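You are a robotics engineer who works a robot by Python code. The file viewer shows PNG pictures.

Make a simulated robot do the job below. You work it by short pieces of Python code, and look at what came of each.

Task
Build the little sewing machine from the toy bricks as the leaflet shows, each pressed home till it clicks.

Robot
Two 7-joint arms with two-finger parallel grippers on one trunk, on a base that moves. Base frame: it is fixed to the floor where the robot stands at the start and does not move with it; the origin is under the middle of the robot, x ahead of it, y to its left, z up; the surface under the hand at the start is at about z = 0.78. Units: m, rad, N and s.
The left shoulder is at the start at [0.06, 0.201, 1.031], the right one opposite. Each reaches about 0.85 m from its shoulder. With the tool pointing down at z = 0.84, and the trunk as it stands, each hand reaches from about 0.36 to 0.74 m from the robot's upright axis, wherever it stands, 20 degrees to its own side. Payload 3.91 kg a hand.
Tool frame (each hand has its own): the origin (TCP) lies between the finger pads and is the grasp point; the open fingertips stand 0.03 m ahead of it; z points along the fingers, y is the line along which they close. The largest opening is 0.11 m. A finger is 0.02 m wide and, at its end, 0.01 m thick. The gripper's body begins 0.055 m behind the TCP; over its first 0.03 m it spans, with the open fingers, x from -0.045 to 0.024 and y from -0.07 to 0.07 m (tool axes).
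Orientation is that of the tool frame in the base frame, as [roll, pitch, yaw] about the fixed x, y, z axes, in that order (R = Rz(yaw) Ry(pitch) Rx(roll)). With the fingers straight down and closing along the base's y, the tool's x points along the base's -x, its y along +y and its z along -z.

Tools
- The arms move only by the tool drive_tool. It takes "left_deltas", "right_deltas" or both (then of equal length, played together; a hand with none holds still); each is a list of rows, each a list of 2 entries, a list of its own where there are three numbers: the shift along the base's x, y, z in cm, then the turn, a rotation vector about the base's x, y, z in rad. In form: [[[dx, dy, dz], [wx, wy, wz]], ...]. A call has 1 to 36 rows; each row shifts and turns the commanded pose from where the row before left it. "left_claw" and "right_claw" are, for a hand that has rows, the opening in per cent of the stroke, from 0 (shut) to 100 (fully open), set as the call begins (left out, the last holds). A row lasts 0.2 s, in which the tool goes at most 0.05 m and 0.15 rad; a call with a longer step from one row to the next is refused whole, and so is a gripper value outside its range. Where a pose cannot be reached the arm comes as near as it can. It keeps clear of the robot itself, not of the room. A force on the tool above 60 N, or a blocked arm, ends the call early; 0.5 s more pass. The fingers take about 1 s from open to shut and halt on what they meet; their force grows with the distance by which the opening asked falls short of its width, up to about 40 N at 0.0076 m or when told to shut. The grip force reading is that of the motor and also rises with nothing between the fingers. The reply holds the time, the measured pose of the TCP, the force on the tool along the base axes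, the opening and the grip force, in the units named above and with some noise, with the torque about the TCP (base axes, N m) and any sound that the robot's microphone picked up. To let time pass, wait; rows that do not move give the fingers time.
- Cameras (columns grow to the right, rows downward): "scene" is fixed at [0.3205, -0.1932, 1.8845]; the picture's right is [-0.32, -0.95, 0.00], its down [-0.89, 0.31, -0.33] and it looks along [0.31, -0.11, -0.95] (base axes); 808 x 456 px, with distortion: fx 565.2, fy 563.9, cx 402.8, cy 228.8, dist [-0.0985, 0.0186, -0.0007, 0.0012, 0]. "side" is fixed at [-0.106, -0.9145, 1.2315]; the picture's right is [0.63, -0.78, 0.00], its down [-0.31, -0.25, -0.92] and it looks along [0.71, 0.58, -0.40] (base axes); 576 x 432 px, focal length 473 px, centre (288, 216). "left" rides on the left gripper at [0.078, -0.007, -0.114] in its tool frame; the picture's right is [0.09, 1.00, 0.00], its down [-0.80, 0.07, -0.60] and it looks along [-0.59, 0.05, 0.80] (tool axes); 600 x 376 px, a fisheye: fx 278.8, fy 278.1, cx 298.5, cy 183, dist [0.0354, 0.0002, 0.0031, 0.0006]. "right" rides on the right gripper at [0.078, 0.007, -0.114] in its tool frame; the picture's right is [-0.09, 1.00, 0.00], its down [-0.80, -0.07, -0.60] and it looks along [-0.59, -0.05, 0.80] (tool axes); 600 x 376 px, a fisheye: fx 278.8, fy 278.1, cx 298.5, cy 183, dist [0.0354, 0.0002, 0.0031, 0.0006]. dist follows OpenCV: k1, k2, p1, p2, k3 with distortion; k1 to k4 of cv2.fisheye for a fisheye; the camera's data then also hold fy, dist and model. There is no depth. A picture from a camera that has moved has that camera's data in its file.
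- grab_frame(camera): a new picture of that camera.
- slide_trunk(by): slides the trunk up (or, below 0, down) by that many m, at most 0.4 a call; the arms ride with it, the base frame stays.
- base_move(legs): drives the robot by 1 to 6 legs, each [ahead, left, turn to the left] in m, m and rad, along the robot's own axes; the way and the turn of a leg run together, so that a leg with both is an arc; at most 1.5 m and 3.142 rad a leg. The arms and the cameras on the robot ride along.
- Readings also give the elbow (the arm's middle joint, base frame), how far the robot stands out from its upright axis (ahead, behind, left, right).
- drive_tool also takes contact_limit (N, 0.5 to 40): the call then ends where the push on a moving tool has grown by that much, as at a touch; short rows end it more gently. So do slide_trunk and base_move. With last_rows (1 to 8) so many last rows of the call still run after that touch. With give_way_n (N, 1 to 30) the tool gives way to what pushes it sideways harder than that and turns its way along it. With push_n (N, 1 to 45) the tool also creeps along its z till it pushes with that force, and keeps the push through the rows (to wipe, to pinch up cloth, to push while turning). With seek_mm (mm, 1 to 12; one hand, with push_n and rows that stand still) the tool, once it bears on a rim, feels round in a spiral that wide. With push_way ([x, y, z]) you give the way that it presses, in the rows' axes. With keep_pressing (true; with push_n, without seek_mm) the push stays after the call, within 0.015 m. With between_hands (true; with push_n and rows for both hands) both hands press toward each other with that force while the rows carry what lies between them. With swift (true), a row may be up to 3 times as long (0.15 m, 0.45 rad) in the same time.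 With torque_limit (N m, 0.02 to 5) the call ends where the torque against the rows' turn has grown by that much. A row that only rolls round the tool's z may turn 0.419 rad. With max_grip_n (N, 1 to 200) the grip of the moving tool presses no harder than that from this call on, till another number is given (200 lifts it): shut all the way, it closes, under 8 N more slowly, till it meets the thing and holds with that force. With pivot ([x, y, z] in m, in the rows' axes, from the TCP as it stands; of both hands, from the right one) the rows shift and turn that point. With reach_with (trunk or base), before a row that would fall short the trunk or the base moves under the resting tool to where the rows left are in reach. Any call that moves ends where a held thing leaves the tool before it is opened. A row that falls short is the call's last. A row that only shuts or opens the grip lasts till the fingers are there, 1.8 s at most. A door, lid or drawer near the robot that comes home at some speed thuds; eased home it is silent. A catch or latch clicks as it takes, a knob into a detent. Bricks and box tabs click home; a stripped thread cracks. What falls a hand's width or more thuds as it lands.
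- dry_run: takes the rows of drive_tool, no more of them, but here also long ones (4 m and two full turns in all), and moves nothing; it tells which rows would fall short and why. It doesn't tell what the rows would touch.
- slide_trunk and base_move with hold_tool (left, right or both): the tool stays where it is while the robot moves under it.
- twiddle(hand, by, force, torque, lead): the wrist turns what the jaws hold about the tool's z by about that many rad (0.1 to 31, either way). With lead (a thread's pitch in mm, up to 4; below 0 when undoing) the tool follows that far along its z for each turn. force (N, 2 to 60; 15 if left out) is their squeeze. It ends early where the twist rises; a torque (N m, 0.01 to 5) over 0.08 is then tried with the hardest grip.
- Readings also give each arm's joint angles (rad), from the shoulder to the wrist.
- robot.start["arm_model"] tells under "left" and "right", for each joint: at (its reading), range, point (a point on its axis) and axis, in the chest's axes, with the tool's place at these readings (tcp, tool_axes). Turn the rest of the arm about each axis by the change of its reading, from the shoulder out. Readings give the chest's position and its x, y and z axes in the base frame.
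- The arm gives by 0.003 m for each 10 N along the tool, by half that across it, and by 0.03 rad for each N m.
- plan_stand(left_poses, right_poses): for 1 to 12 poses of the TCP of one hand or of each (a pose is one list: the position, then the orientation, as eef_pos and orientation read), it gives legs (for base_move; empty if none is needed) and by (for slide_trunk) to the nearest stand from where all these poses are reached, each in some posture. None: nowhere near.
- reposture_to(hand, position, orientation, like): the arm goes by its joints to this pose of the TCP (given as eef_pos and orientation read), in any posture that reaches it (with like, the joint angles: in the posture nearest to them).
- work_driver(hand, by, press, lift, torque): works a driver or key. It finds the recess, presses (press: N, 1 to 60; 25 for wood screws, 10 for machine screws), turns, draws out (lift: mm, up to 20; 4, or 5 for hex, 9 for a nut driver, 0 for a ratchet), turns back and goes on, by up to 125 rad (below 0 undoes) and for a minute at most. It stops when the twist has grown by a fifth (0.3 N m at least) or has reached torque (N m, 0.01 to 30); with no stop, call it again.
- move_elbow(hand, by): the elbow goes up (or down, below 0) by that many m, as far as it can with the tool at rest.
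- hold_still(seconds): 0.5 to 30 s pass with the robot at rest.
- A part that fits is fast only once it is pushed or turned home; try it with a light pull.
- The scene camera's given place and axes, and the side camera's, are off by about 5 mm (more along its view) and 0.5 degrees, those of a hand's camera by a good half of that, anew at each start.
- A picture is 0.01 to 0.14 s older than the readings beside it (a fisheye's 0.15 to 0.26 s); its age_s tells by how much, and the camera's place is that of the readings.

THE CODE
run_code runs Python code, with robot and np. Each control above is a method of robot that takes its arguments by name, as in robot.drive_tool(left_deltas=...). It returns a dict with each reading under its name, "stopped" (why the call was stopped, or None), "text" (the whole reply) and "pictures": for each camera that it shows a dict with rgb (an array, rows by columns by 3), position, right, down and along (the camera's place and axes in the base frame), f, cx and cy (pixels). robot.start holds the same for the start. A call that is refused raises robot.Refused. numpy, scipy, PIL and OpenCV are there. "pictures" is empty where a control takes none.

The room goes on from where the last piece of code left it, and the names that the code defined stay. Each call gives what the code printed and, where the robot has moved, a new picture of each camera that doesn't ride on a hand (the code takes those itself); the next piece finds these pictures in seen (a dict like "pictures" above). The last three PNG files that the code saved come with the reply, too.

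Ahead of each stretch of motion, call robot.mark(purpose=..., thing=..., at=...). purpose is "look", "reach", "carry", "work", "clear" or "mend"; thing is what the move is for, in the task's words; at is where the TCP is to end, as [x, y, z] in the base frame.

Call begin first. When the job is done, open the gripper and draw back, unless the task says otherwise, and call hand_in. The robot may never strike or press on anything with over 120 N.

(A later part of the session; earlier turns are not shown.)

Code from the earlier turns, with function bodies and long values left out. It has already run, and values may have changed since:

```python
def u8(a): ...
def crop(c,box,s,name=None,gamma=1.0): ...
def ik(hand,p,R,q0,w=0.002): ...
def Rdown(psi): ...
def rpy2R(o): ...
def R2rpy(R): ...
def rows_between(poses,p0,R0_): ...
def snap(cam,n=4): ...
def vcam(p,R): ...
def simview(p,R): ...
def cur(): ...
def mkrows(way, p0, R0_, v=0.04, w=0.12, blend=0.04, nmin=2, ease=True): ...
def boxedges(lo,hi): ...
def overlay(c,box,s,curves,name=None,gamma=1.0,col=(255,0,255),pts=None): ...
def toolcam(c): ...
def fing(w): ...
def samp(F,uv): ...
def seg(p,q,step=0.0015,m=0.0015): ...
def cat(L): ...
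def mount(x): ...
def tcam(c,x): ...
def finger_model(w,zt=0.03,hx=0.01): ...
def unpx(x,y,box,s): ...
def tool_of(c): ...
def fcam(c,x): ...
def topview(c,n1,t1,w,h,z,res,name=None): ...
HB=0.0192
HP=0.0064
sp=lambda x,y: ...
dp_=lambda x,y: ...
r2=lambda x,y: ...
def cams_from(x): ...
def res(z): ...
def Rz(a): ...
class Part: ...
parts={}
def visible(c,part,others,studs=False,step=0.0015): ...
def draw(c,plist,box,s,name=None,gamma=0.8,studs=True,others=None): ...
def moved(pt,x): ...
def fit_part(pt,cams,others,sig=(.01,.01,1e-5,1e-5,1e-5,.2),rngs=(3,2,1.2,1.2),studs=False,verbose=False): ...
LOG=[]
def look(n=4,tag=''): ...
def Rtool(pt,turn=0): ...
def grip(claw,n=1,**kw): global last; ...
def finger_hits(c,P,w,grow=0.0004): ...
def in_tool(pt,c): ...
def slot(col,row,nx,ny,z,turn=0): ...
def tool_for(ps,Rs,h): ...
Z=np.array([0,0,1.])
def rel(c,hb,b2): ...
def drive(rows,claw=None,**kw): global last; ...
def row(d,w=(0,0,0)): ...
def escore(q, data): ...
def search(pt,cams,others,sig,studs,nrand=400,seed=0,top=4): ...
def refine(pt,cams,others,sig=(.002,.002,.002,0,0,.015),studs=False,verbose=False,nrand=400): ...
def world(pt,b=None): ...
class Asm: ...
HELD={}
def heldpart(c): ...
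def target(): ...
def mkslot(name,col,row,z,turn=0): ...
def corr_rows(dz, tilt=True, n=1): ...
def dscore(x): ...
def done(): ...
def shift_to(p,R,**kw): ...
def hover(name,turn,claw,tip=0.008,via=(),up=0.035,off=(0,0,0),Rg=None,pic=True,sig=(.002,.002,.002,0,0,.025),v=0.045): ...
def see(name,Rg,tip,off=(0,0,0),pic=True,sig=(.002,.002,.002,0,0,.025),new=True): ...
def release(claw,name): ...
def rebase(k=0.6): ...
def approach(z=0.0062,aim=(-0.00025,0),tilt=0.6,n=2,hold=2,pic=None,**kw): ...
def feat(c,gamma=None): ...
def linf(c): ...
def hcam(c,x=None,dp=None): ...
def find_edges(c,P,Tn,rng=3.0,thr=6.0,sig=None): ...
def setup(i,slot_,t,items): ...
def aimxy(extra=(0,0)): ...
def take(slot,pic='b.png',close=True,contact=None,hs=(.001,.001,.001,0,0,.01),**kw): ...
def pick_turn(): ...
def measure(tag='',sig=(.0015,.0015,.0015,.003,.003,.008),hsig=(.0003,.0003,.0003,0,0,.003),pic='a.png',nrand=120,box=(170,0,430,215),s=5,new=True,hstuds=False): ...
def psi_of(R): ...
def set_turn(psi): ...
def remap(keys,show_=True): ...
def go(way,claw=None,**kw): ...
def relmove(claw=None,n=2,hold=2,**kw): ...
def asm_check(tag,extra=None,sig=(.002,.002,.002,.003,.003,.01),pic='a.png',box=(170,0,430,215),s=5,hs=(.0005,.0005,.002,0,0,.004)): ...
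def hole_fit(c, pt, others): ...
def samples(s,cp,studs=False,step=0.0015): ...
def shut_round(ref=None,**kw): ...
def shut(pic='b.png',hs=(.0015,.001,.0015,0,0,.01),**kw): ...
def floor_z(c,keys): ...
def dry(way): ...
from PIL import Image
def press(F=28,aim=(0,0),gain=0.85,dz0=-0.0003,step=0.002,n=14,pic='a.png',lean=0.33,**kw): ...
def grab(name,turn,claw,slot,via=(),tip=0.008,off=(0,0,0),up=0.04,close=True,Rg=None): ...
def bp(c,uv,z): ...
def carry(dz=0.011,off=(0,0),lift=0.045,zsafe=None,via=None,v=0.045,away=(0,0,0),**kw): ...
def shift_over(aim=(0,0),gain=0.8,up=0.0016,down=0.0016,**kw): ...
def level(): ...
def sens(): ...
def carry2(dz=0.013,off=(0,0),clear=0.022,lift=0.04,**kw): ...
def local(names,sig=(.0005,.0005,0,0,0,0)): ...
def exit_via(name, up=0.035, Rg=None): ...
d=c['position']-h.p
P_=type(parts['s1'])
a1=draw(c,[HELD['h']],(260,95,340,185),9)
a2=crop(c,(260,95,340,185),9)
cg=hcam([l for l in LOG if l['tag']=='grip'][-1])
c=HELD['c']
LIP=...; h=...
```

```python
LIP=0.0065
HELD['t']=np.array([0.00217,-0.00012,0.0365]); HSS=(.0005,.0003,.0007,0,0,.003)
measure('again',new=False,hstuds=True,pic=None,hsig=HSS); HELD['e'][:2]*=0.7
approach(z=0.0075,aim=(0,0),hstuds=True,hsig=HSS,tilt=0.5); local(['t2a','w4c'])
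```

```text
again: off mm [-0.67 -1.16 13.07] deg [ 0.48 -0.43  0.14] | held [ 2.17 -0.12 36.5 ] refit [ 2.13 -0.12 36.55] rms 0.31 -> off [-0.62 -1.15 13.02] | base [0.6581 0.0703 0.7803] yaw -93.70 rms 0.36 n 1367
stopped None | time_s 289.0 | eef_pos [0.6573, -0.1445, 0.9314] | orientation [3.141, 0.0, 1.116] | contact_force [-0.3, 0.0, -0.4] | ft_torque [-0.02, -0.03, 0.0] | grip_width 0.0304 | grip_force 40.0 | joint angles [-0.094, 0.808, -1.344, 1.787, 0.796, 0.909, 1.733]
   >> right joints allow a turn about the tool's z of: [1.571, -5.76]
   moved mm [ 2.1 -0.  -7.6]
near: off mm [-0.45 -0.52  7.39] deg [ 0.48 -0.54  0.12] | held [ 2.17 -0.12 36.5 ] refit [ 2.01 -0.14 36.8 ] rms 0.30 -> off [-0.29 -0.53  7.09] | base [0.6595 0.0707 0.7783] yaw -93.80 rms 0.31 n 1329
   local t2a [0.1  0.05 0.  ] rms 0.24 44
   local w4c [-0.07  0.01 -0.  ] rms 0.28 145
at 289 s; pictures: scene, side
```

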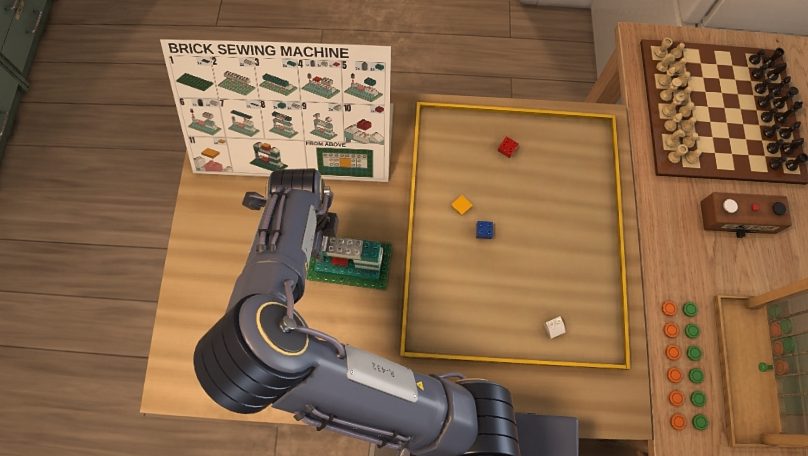

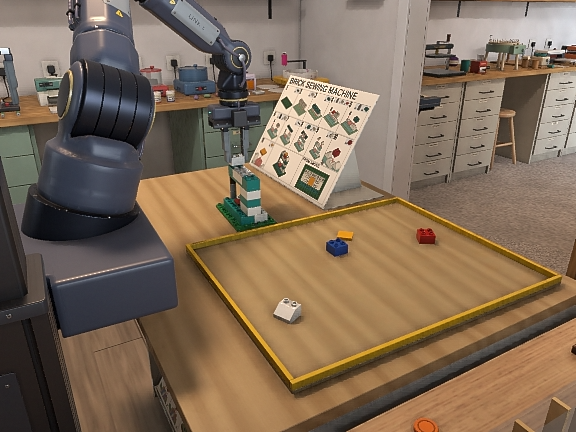

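```python
HELD['e'][:2]=np.array([-0.00035,-0.0002]); HELD['w'][2]=0
approach(z=0.0039,aim=(0,0),hstuds=True,hsig=HSS,tilt=0,n=2)
```

```text
stopped None | time_s 289.9 | eef_pos [0.6568, -0.145, 0.9286] | orientation [3.14, 0.0, 1.118] | contact_force [-0.9, -0.1, 2.4] | ft_torque [-0.02, -0.03, 0.01] | grip_width 0.0304 | grip_force 40.3 | joint angles [-0.089, 0.81, -1.337, 1.789, 0.801, 0.901, 1.73]
   >> right joints allow a turn about the tool's z of: [1.571, -5.76]
   moved mm [-0.3 -0.7 -2.8]
near: off mm [-0.16 -0.74  4.26] deg [ 0.58 -0.38  0.2 ] | held [ 2.17 -0.12 36.5 ] refit [ 2.03 -0.12 36.73] rms 0.30 -> off [-0.02 -0.74  4.03] | base [0.6595 0.0699 0.7787] yaw -93.76 rms 0.37 n 1355
at 290 s; pictures: scene, side
```

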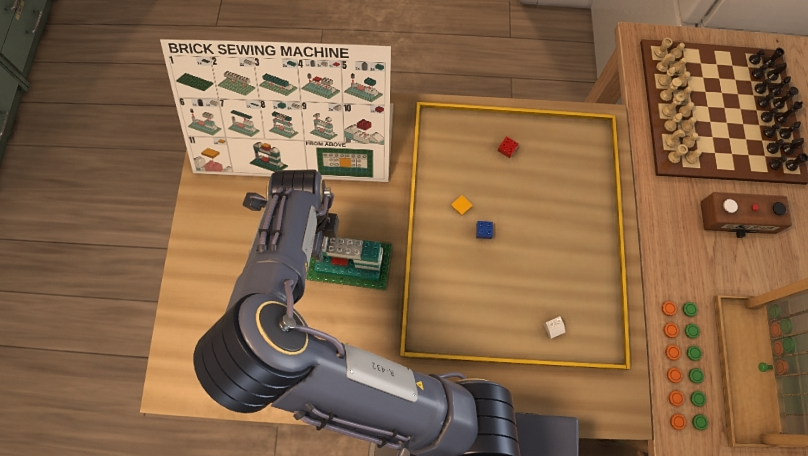

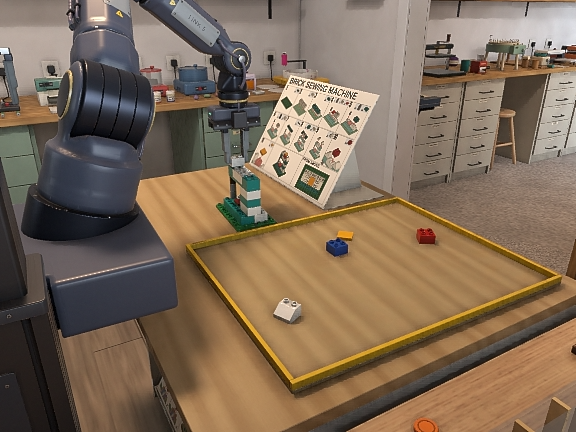

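```python
HELD['w'][2]*=0.5
press(F=28,gain=0.6,dz0=0.0009,hstuds=True,hsig=HSS)
```

```text
commanded [0.1  0.45]
stopped stopped in row 11 (right hand): the force on the tool changed by as much as was asked; the commanded pose now lies on the row's line, as far along as the tool got | time_s 292.7 | eef_pos [0.657, -0.1448, 0.9256] | orientation [-3.138, -0.003, 1.117] | contact_force [-0.7, 1.2, 5.0] | ft_torque [0.05, 0.03, 0.0] | grip_width 0.0304 | grip_force 39.8 | joint angles [-0.072, 0.812, -1.321, 1.785, 0.805, 0.897, 1.723]
   >> right joints allow a turn about the tool's z of: [1.571, -5.76]
   >> heard: click
   >> stopped in row 11 (right hand): the force on the tool changed by as much as was asked; the commanded pose now lies on the row's line, as far along as the tool got
   moved mm [ 0.1  0.3 -3. ]
pressed: off mm [ 0.1   0.1  -0.06] deg [ 0.17 -0.12 -0.  ] | held [ 2.17 -0.12 36.5 ] refit [ 2.03 -0.12 36.83] rms 0.30 -> off [ 0.25  0.1  -0.39] | base [0.6589 0.0704 0.7801] yaw -93.62 rms 0.36 n 1335
CLICK
at 293 s; pictures: scene, side, a.png
```

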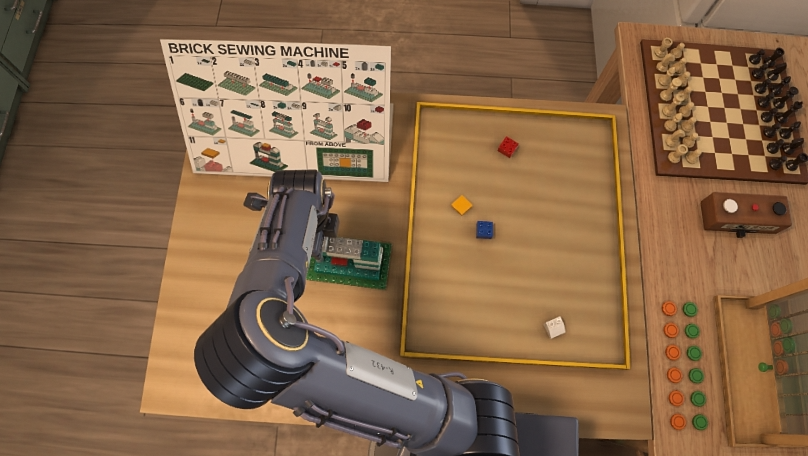

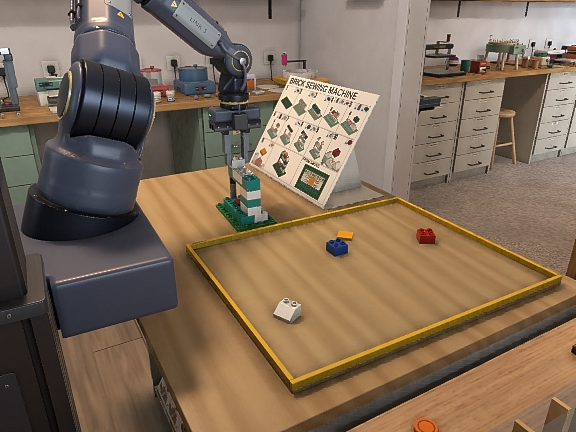

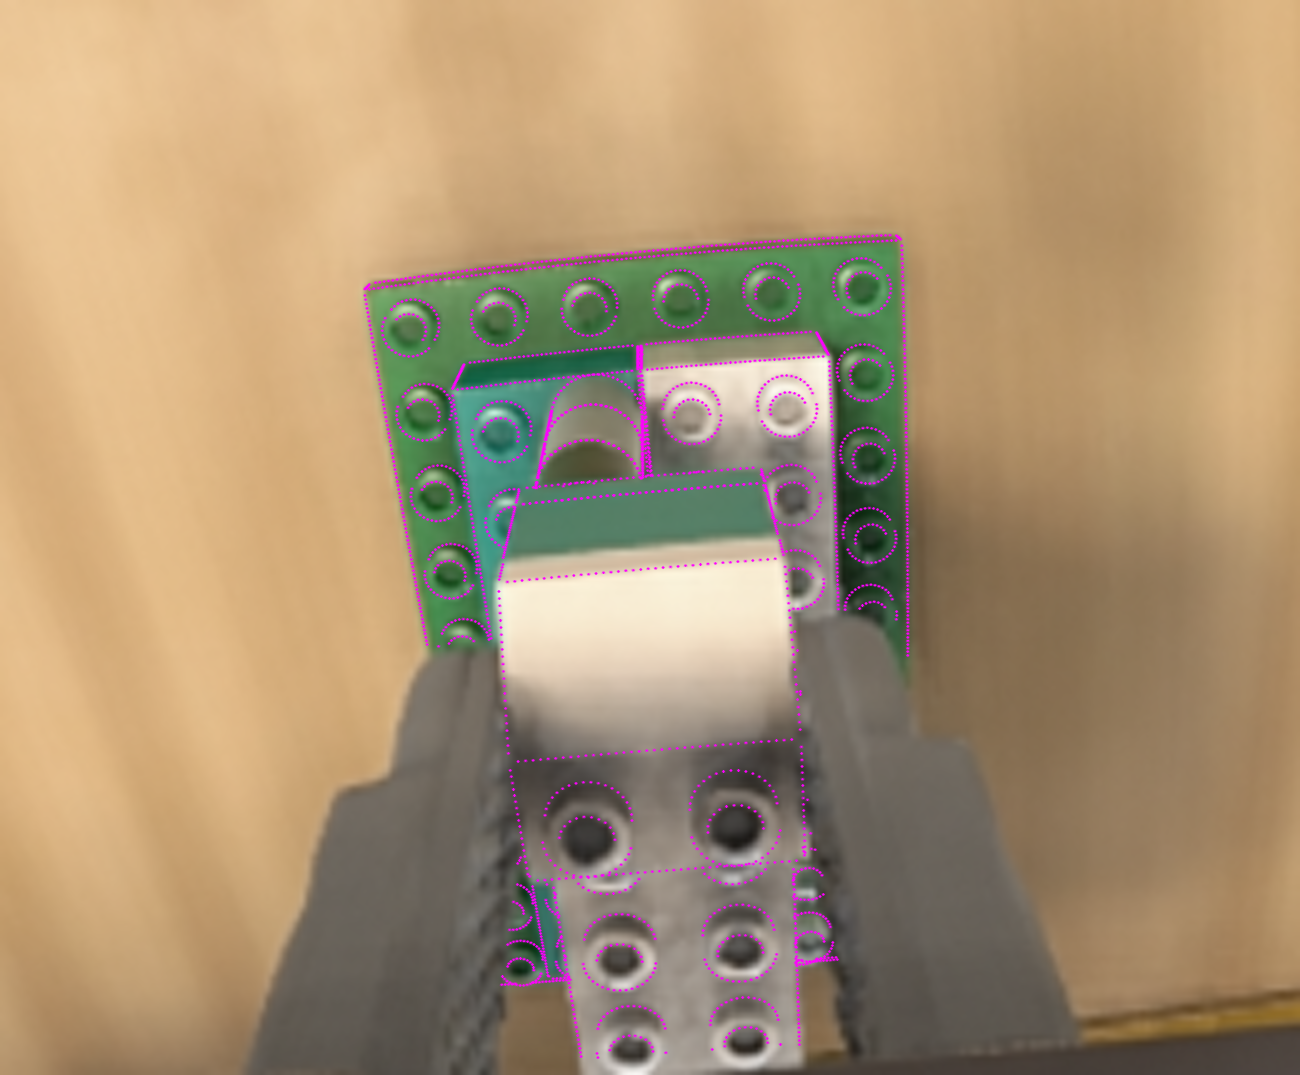

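```python
Sc=remap(['s2','red','otile','blue'],False)
pt=parts['s2']; Rg=Rtool(pt,np.pi); pg=pt.W(np.array([-0.002,0,0.0055]))+Z*0.03
print(psi_of(Rg),dry(exit_via('s2',0.04,Rg)+[(pg+Z*0.05,Rg),(pg,Rg)]))
release(45,'s1'); done(); rebase(0.5)
grab('s2',np.pi,45,mkslot('s2',7,2,5*HB+HP,turn=0),via=exit_via('s2',0.04,Rg),up=0.045,tip=0.0055,off=(-0.002,0,0))
```

```text
s2 [-0.1  0.2] -0.6 rms 0.14 | red [-0.1  0. ] -0.2 rms 0.27 | otile [ 0. -0.] 0.1 rms 0.29 | blue [-0. -0.] 0.0 rms 0.30 | 
26.302018214326637 every row is in reach
stopped None | time_s 293.8 | eef_pos [0.6575, -0.1452, 0.9257] | orientation [-3.137, -0.003, 1.117] | contact_force [-0.1, -0.3, -0.2] | ft_torque [-0.01, -0.04, 0.02] | grip_width 0.0494 | grip_force 0.0 | joint angles [-0.072, 0.812, -1.321, 1.784, 0.805, 0.899, 1.724]
   >> right joints allow a turn about the tool's z of: [1.571, -5.76]
   moved mm [ 0.6 -0.2  0.1]
pick psi 26
stopped None | time_s 297.6 | eef_pos [0.3823, -0.5263, 0.8199] | orientation [-3.14, 0.003, 0.072] | contact_force [-0.7, -0.9, 0.4] | ft_torque [0.02, 0.02, 0.02] | grip_width 0.0494 | grip_force 0.0 | joint angles [1.597, 0.735, -0.838, 2.243, 1.567, 0.723, 0.597]
   >> right joints allow a turn about the tool's z of: [2.269, -3.491]
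   err mm (n,t,z) [ 1.5 -1.3 -1.6] mrad [1. 3. 2.]
stopped None | time_s 298.6 | eef_pos [0.3814, -0.525, 0.8211] | orientation [3.141, 0.005, 0.07] | contact_force [0.3, 0.1, 1.6] | ft_torque [-0.01, 0.0, 0.0] | grip_width 0.0304 | grip_force 39.7 | joint angles [1.593, 0.731, -0.84, 2.243, 1.562, 0.719, 0.604]
   >> right joints allow a turn about the tool's z of: [2.269, -3.491]
   moved mm [-1.3  0.9  1.2]
held [-1.22 -0.11 34.8 ] rms 0.30 184 bottom z 0.7863 | edges only [-1.19 -0.1  34.7 ]
at 299 s; pictures: scene, side, b.png
```

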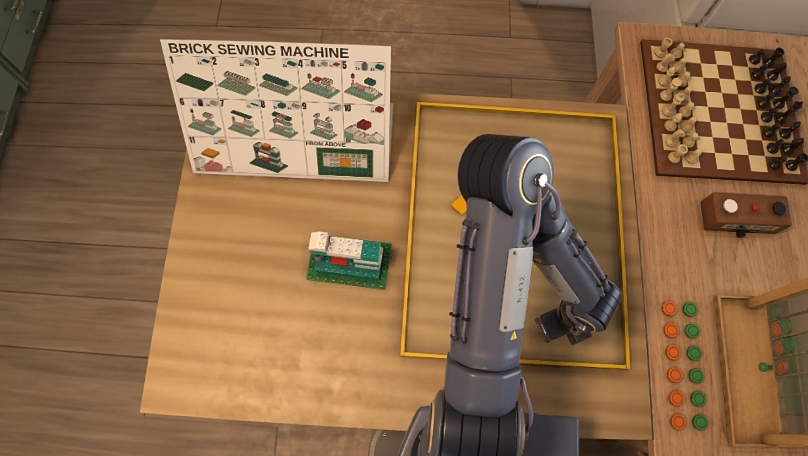

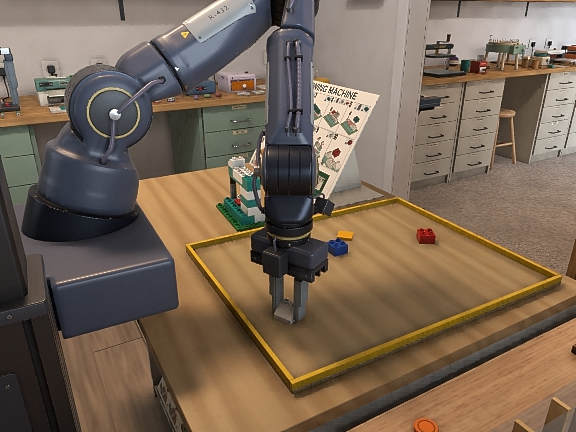

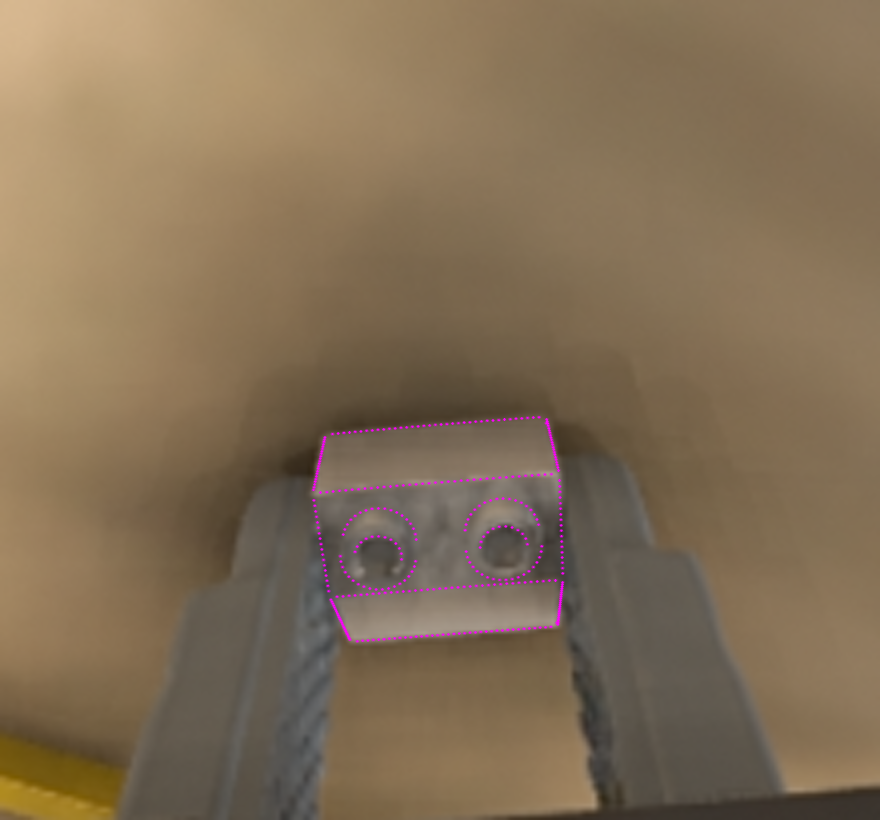

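```python
HELD['t']+=np.array([0.00012,0,-0.00022])
set_turn(87); carry2(dz=0.013,hstuds=True,clear=0.008,hsig=HSS); local(['t2b','w4c'])
```

```text
psi now 26 -> at place 87
stopped None | time_s 301.5 | eef_pos [0.6152, -0.2288, 0.933] | orientation [-3.14, -0.004, 1.119] | contact_force [-0.6, -0.5, -0.5] | ft_torque [0.0, 0.0, 0.0] | grip_width 0.0303 | grip_force 40.1 | joint angles [0.035, 0.45, -1.183, 2.016, 0.445, 0.658, 1.765]
   >> right joints allow a turn about the tool's z of: [1.745, -5.411]
   err mm (n,t,z) [-0.  -1.9 -3.5] mrad [ 4. -0. -2.]
hover: off mm [ 1.92 -1.66  9.75] deg [ 0.22  0.05 -0.15] | held [-1.1  -0.11 34.58] refit [-1.19 -0.11 34.84] rms 0.31 -> off [ 2.01 -1.66  9.49] | base [0.6599 0.0709 0.78  ] yaw -93.59 rms 0.32 n 1080
   local w4c [0.02 0.01 0.  ] rms 0.30 296
   local t2b [ 0.12 -0.11 -0.  ] rms 0.21 16
at 302 s; pictures: scene, side, a.png
```

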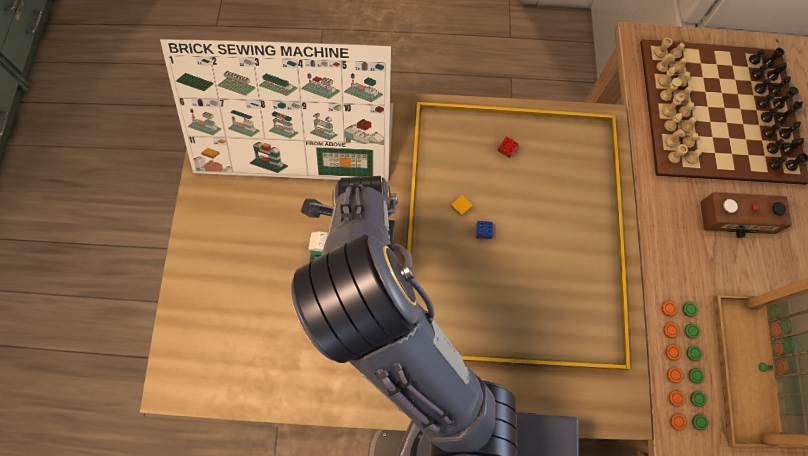

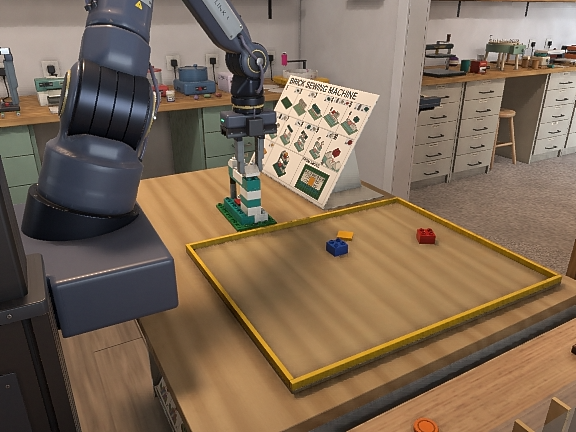

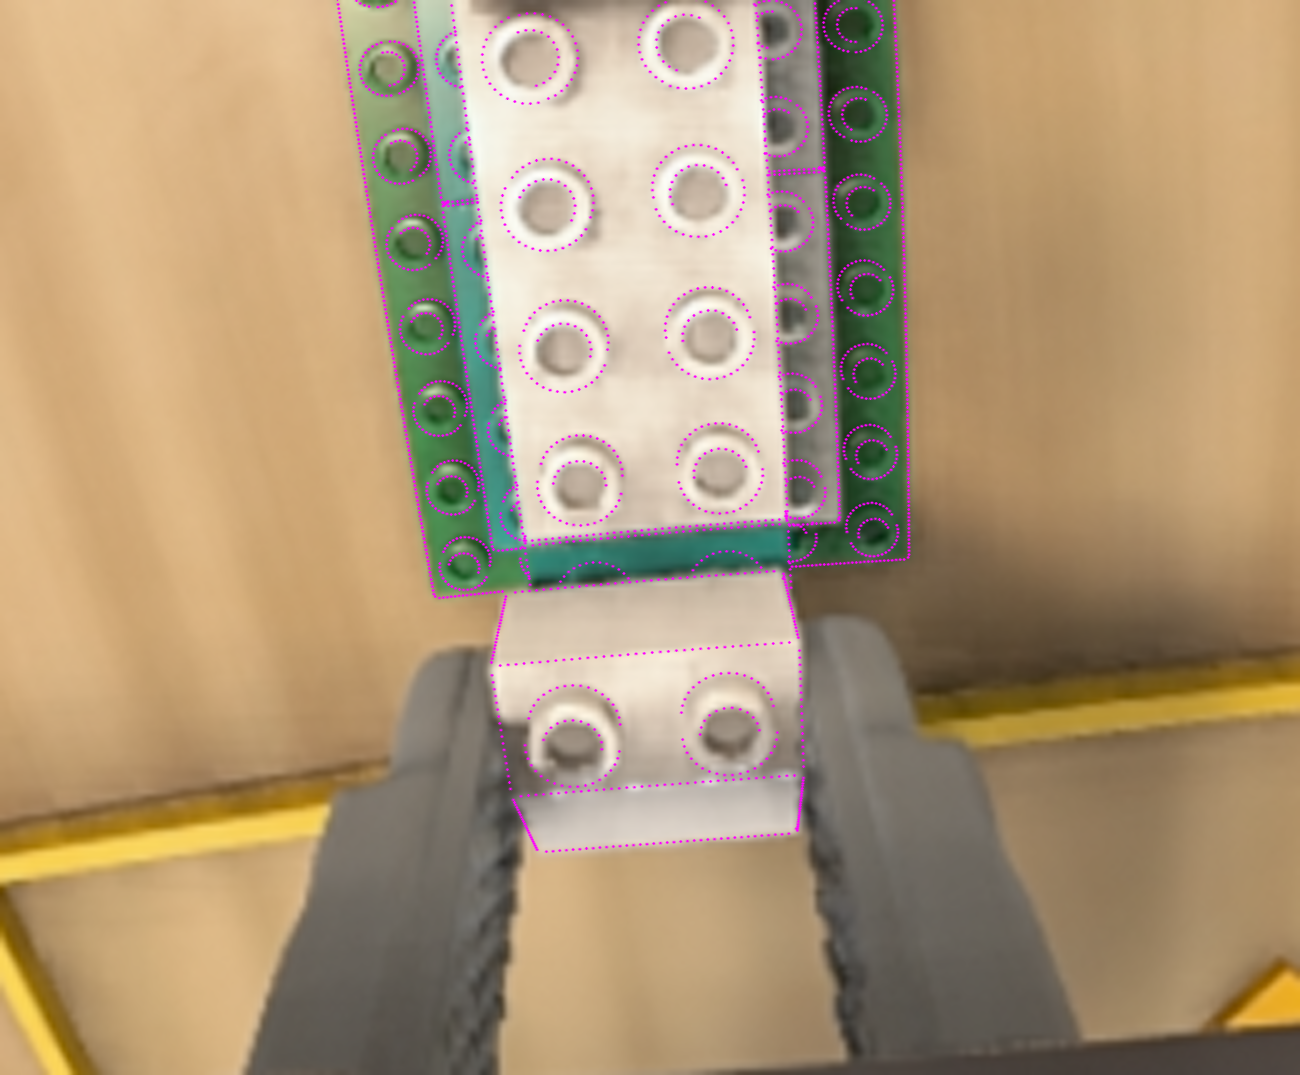

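```python
HELD['e'][:2]*=0.75; HELD['w'][2]*=0.5
approach(z=0.0066,aim=(0,0),hstuds=True,hsig=HSS,tilt=0)
```

```text
stopped None | time_s 302.4 | eef_pos [0.6162, -0.2262, 0.9317] | orientation [-3.14, -0.004, 1.119] | contact_force [0.5, 0.4, 0.2] | ft_torque [-0.01, 0.01, 0.02] | grip_width 0.0303 | grip_force 40.2 | joint angles [0.045, 0.459, -1.171, 2.007, 0.454, 0.658, 1.763]
   >> right joints allow a turn about the tool's z of: [1.745, -5.585]
   moved mm [-0.1  2.8 -1.3]
near: off mm [-0.9  -1.25  8.02] deg [ 0.24  0.11 -0.13] | held [-1.1  -0.11 34.58] refit [-1.22 -0.13 34.86] rms 0.30 -> off [-0.79 -1.26  7.73] | base [0.6593 0.0708 0.7804] yaw -93.61 rms 0.36 n 1120
at 302 s; pictures: scene, side
```

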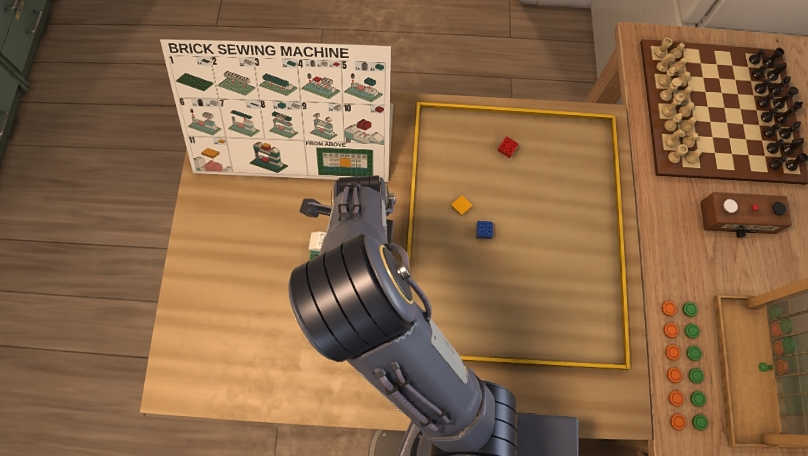

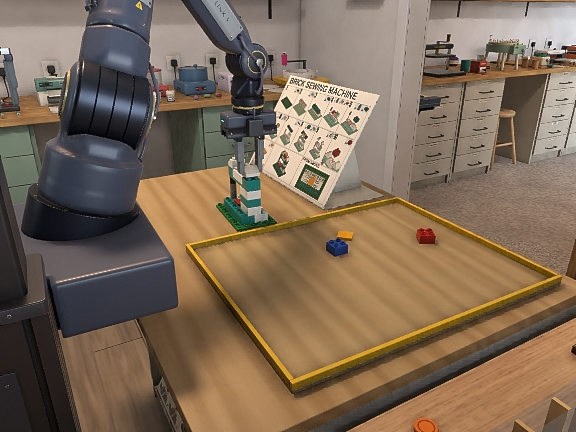

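```python
HELD['e'][:2]=np.array([-0.00055,-0.0009]); HELD['w'][2]=0
approach(z=0.0046,aim=(0,0),hstuds=True,hsig=HSS,tilt=0,n=2)
```

```text
stopped None | time_s 303.3 | eef_pos [0.6186, -0.2286, 0.9284] | orientation [-3.14, -0.004, 1.119] | contact_force [0.3, 0.1, -0.1] | ft_torque [0.02, 0.0, 0.0] | grip_width 0.0303 | grip_force 40.2 | joint angles [0.068, 0.468, -1.154, 2.004, 0.466, 0.653, 1.751]
   >> right joints allow a turn about the tool's z of: [1.745, -5.585]
   moved mm [ 3.1 -1.3 -3.3]
near: off mm [-0.27  0.87  4.45] deg [ 0.25 -0.05 -0.13] | held [-1.1  -0.11 34.58] refit [-1.27 -0.13 34.96] rms 0.31 -> off [-0.09  0.85  4.06] | base [0.6604 0.0706 0.7808] yaw -93.61 rms 0.31 n 1133
at 303 s; pictures: scene, side
```

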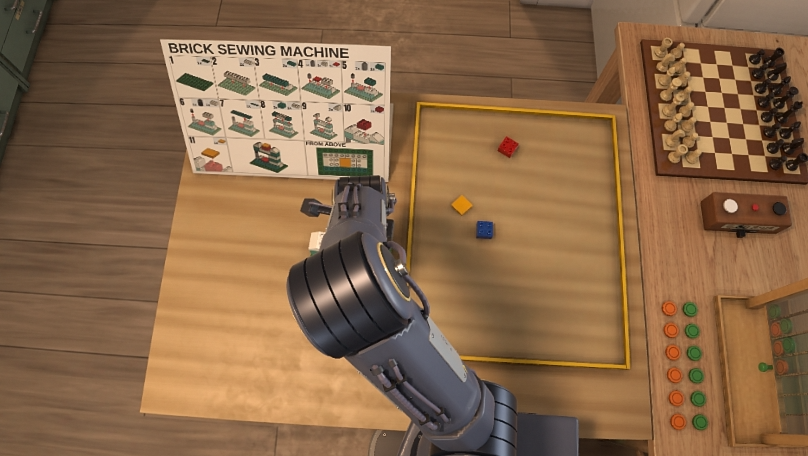

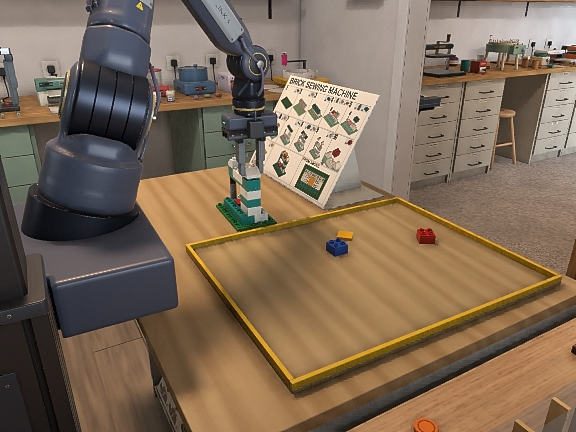

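```python
HELD['w'][2]=0
press(F=28,gain=0.9,dz0=0.0004,hstuds=True,hsig=HSS)
```

```text
commanded [ 0.24 -0.78]
stopped stopped in row 8 (right hand): the force on the tool changed by as much as was asked; the commanded pose now lies on the row's line, as far along as the tool got | time_s 305.5 | eef_pos [0.6186, -0.2261, 0.928] | orientation [-3.137, 0.003, 1.119] | contact_force [-0.1, 0.3, 3.2] | ft_torque [-0.02, 0.04, -0.01] | grip_width 0.0303 | grip_force 40.2 | joint angles [0.065, 0.476, -1.155, 1.997, 0.463, 0.663, 1.759]
   >> right joints allow a turn about the tool's z of: [1.745, -5.585]
   >> stopped in row 8 (right hand): the force on the tool changed by as much as was asked; the commanded pose now lies on the row's line, as far along as the tool got
   moved mm [-0.9  2.3 -0.4]
pressed: off mm [-1.89  0.29  4.6 ] deg [ 0.21 -0.03 -0.08] | held [-1.1  -0.11 34.58] refit [-1.14 -0.17 34.74] rms 0.40 -> off [-1.85  0.23  4.44] | base [0.6595 0.0702 0.7799] yaw -93.66 rms 0.33 n 1164
NO CLICK
at 306 s; pictures: scene, side, a.png
```

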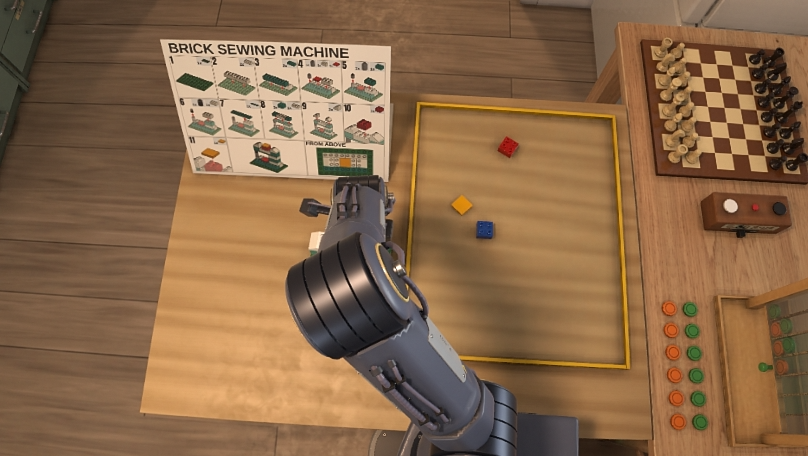

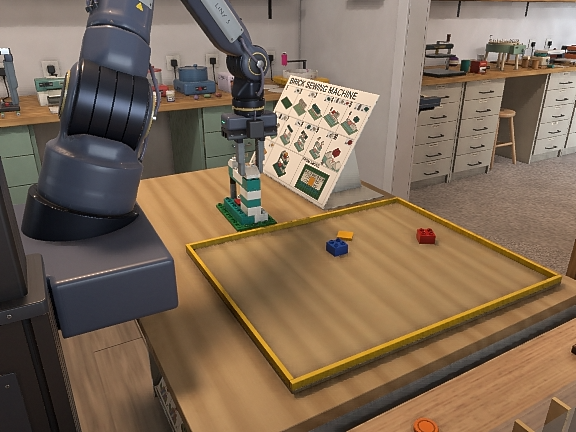

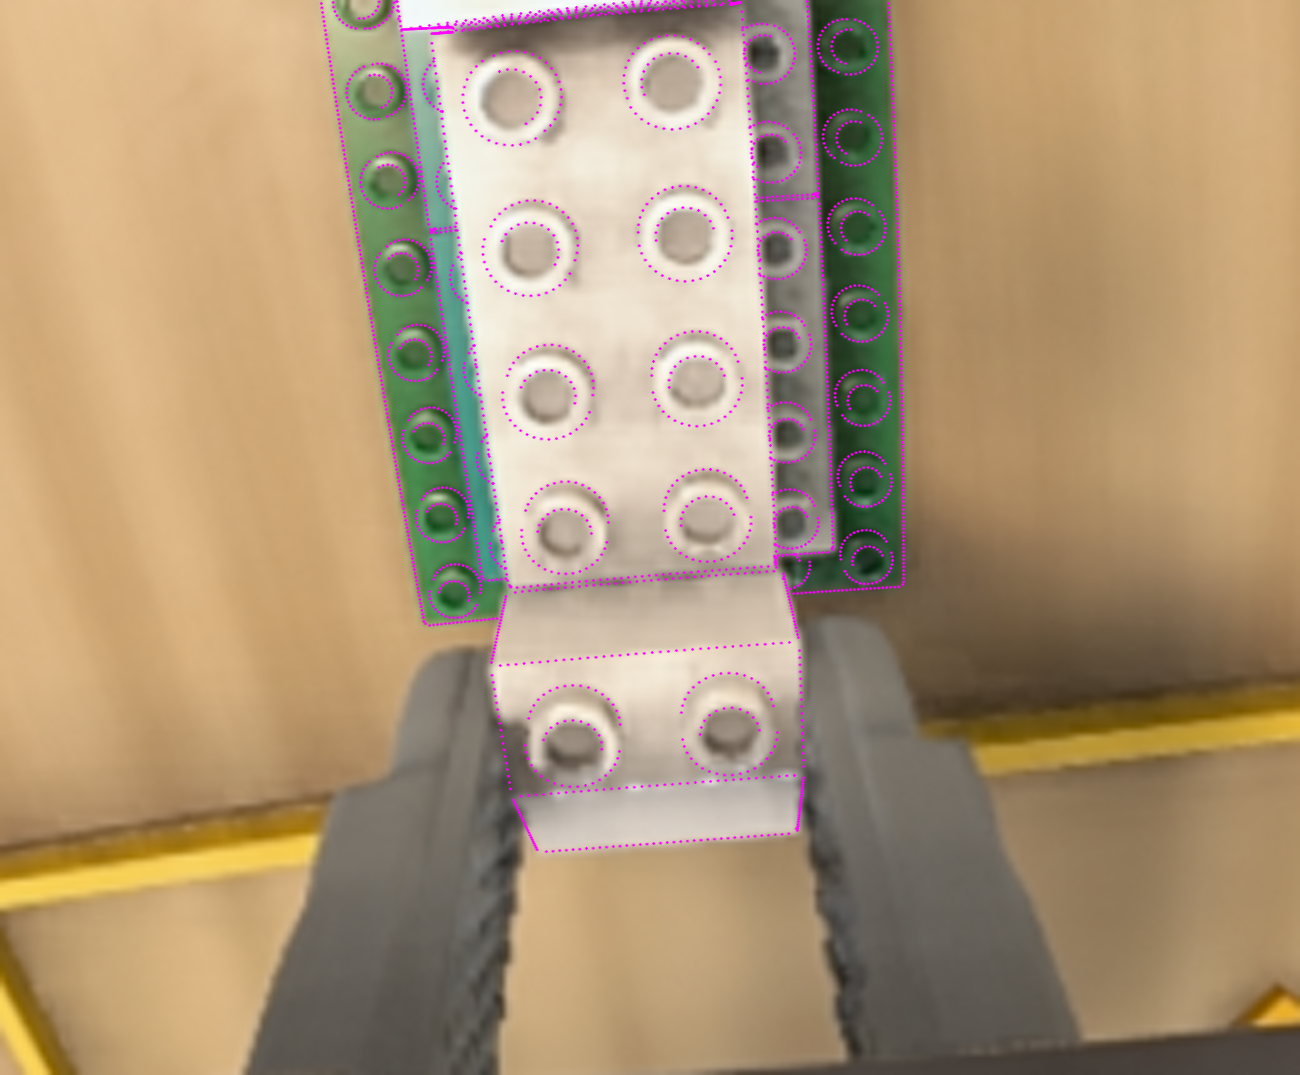

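```python
HELD['w'][:]=0
shift_over(aim=(0.0001,0.0),hstuds=True,hsig=HSS,up=0.002,down=0.0016,pic=None,gain=0.8)
```

```text
stopped None | time_s 306.6 | eef_pos [0.6178, -0.2278, 0.9276] | orientation [-3.137, 0.003, 1.119] | contact_force [0.9, 0.6, 0.0] | ft_torque [-0.02, -0.02, 0.01] | grip_width 0.0303 | grip_force 40.6 | joint angles [0.065, 0.473, -1.157, 2.002, 0.463, 0.658, 1.756]
   >> right joints allow a turn about the tool's z of: [1.745, -5.585]
   moved mm [-0.1 -1.9 -0.4]
shifted: off mm [0.21 0.07 4.4 ] deg [ 0.13 -0.37 -0.16] | held [-1.1  -0.11 34.58] refit [-1.21 -0.14 34.83] rms 0.30 -> off [0.32 0.05 4.14] | base [0.6599 0.071  0.78  ] yaw -93.58 rms 0.39 n 1101
at 307 s; pictures: scene, side
```

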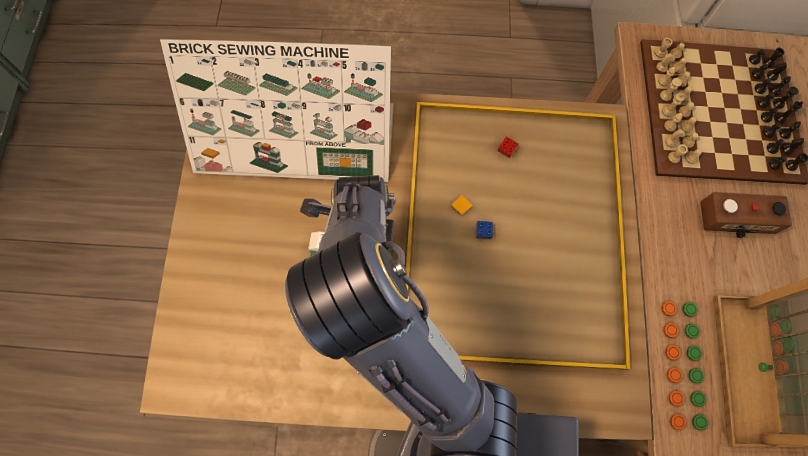

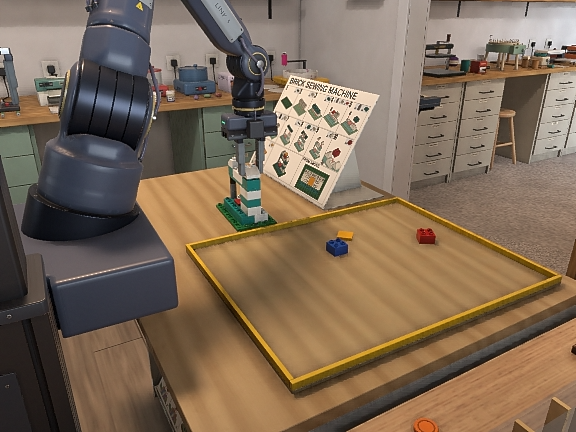

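```python
HELD['w'][:]=0
press(F=28,gain=0.0,hstuds=True,hsig=HSS)
```

```text
commanded [-0. -0.]
stopped stopped in row 10 (right hand): the force on the tool changed by as much as was asked; the commanded pose now lies on the row's line, as far along as the tool got | time_s 309.1 | eef_pos [0.619, -0.2269, 0.9245] | orientation [-3.138, 0.004, 1.121] | contact_force [1.1, -0.4, 3.1] | ft_torque [-0.02, 0.06, 0.02] | grip_width 0.0303 | grip_force 40.1 | joint angles [0.082, 0.482, -1.14, 2.002, 0.475, 0.649, 1.745]
   >> right joints allow a turn about the tool's z of: [1.745, -5.585]
   >> heard: click
   >> stopped in row 10 (right hand): the force on the tool changed by as much as was asked; the commanded pose now lies on the row's line, as far along as the tool got
   moved mm [ 0.8  1.3 -3.1]
pressed: off mm [ 0.26  0.07 -0.01] deg [ 0.1  -0.37 -0.14] | held [-1.1  -0.11 34.58] refit [-1.04 -0.14 34.58] rms 0.41 -> off [ 0.19  0.04 -0.02] | base [0.6608 0.0722 0.7813] yaw -93.48 rms 0.30 n 1080
CLICK
at 309 s; pictures: scene, side, a.png
```

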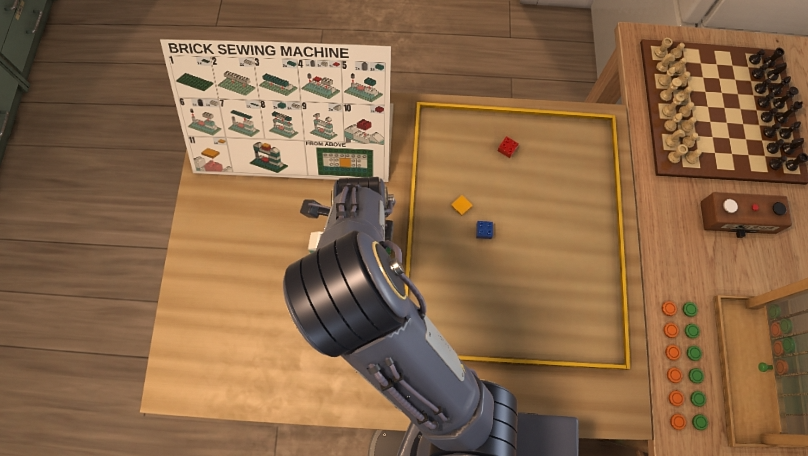

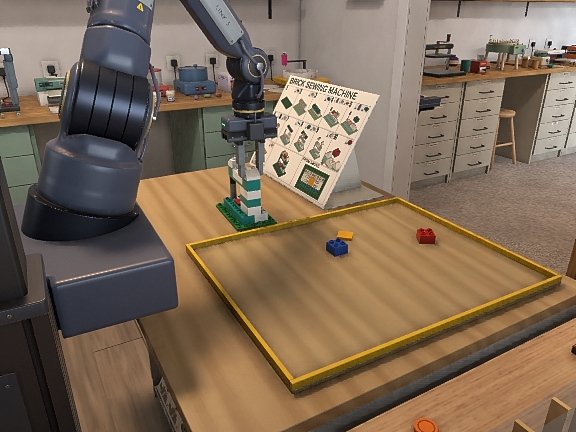

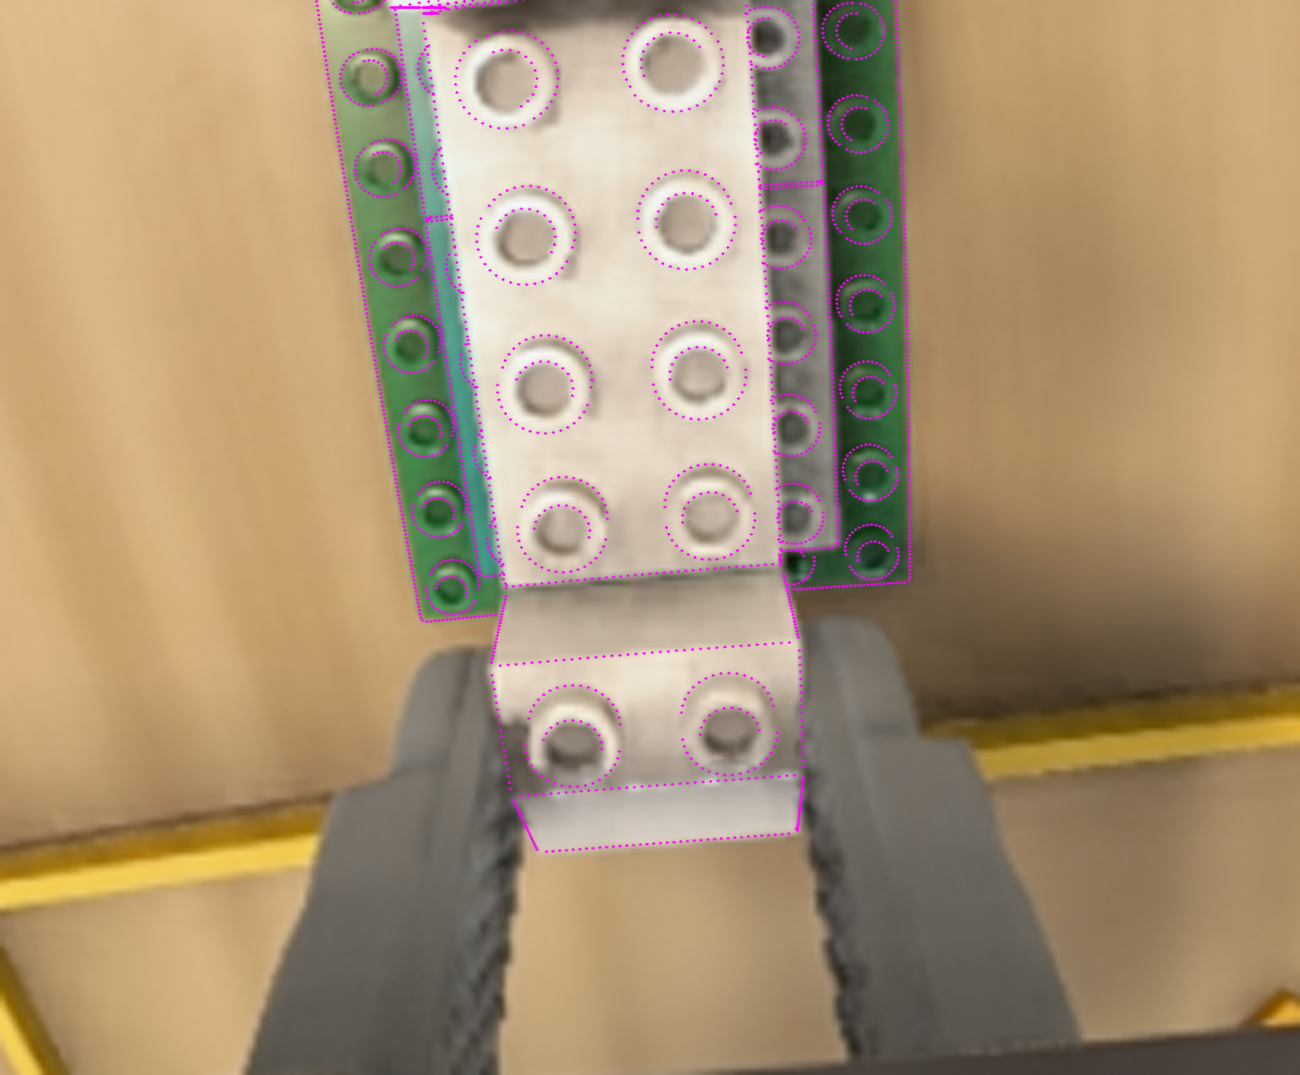

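```python
pt=parts['red']; Rg=Rtool(pt,np.pi/2); pg=pt.W(np.array([0,0,0.008]))+Z*0.03
print(psi_of(Rg),dry(exit_via('red',0.04,Rg)+[(pg+Z*0.05,Rg),(pg,Rg)]))
release(45,'s2'); done(); rebase(0.5)
grab('red',np.pi/2,45,mkslot('red',4,2,5*HB+HP),via=exit_via('red',0.04,Rg),up=0.045)
```

```text
60.12858049152129 every row is in reach
stopped None | time_s 310.4 | eef_pos [0.6187, -0.2271, 0.9246] | orientation [-3.136, 0.005, 1.121] | contact_force [1.0, 0.4, -0.1] | ft_torque [0.02, 0.04, -0.02] | grip_width 0.0492 | grip_force 0.1 | joint angles [0.082, 0.482, -1.141, 2.002, 0.473, 0.651, 1.747]
   >> right joints allow a turn about the tool's z of: [1.745, -5.585]
   moved mm [-0.2 -0.3  0.1]
pick psi 60
stopped None | time_s 313.9 | eef_pos [0.7667, -0.5841, 0.8227] | orientation [3.137, -0.003, 0.656] | contact_force [-0.9, -0.7, 0.4] | ft_torque [-0.03, 0.0, 0.03] | grip_width 0.0492 | grip_force 0.1 | joint angles [1.408, 1.042, -0.838, 0.895, 0.88, 1.119, 1.569]
   >> right joints allow a turn about the tool's z of: [1.396, -5.061]
   err mm (n,t,z) [-1.7 -3.3 -1.3] mrad [-2. -5. -4.]
stopped None | time_s 315.1 | eef_pos [0.7669, -0.5843, 0.823] | orientation [3.138, -0.001, 0.656] | contact_force [0.0, 0.0, -0.3] | ft_torque [0.01, -0.01, 0.02] | grip_width 0.0305 | grip_force 40.7 | joint angles [1.408, 1.042, -0.84, 0.892, 0.878, 1.122, 1.571]
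   >> right joints allow a turn about the tool's z of: [1.396, -5.061]
   moved mm [ 0.3 -0.1  0.3]
held [ 4.52 -0.05 36.82] rms 0.24 203 bottom z 0.7862 | edges only [ 4.59 -0.05 36.59]
at 315 s; pictures: scene, side, b.png
```

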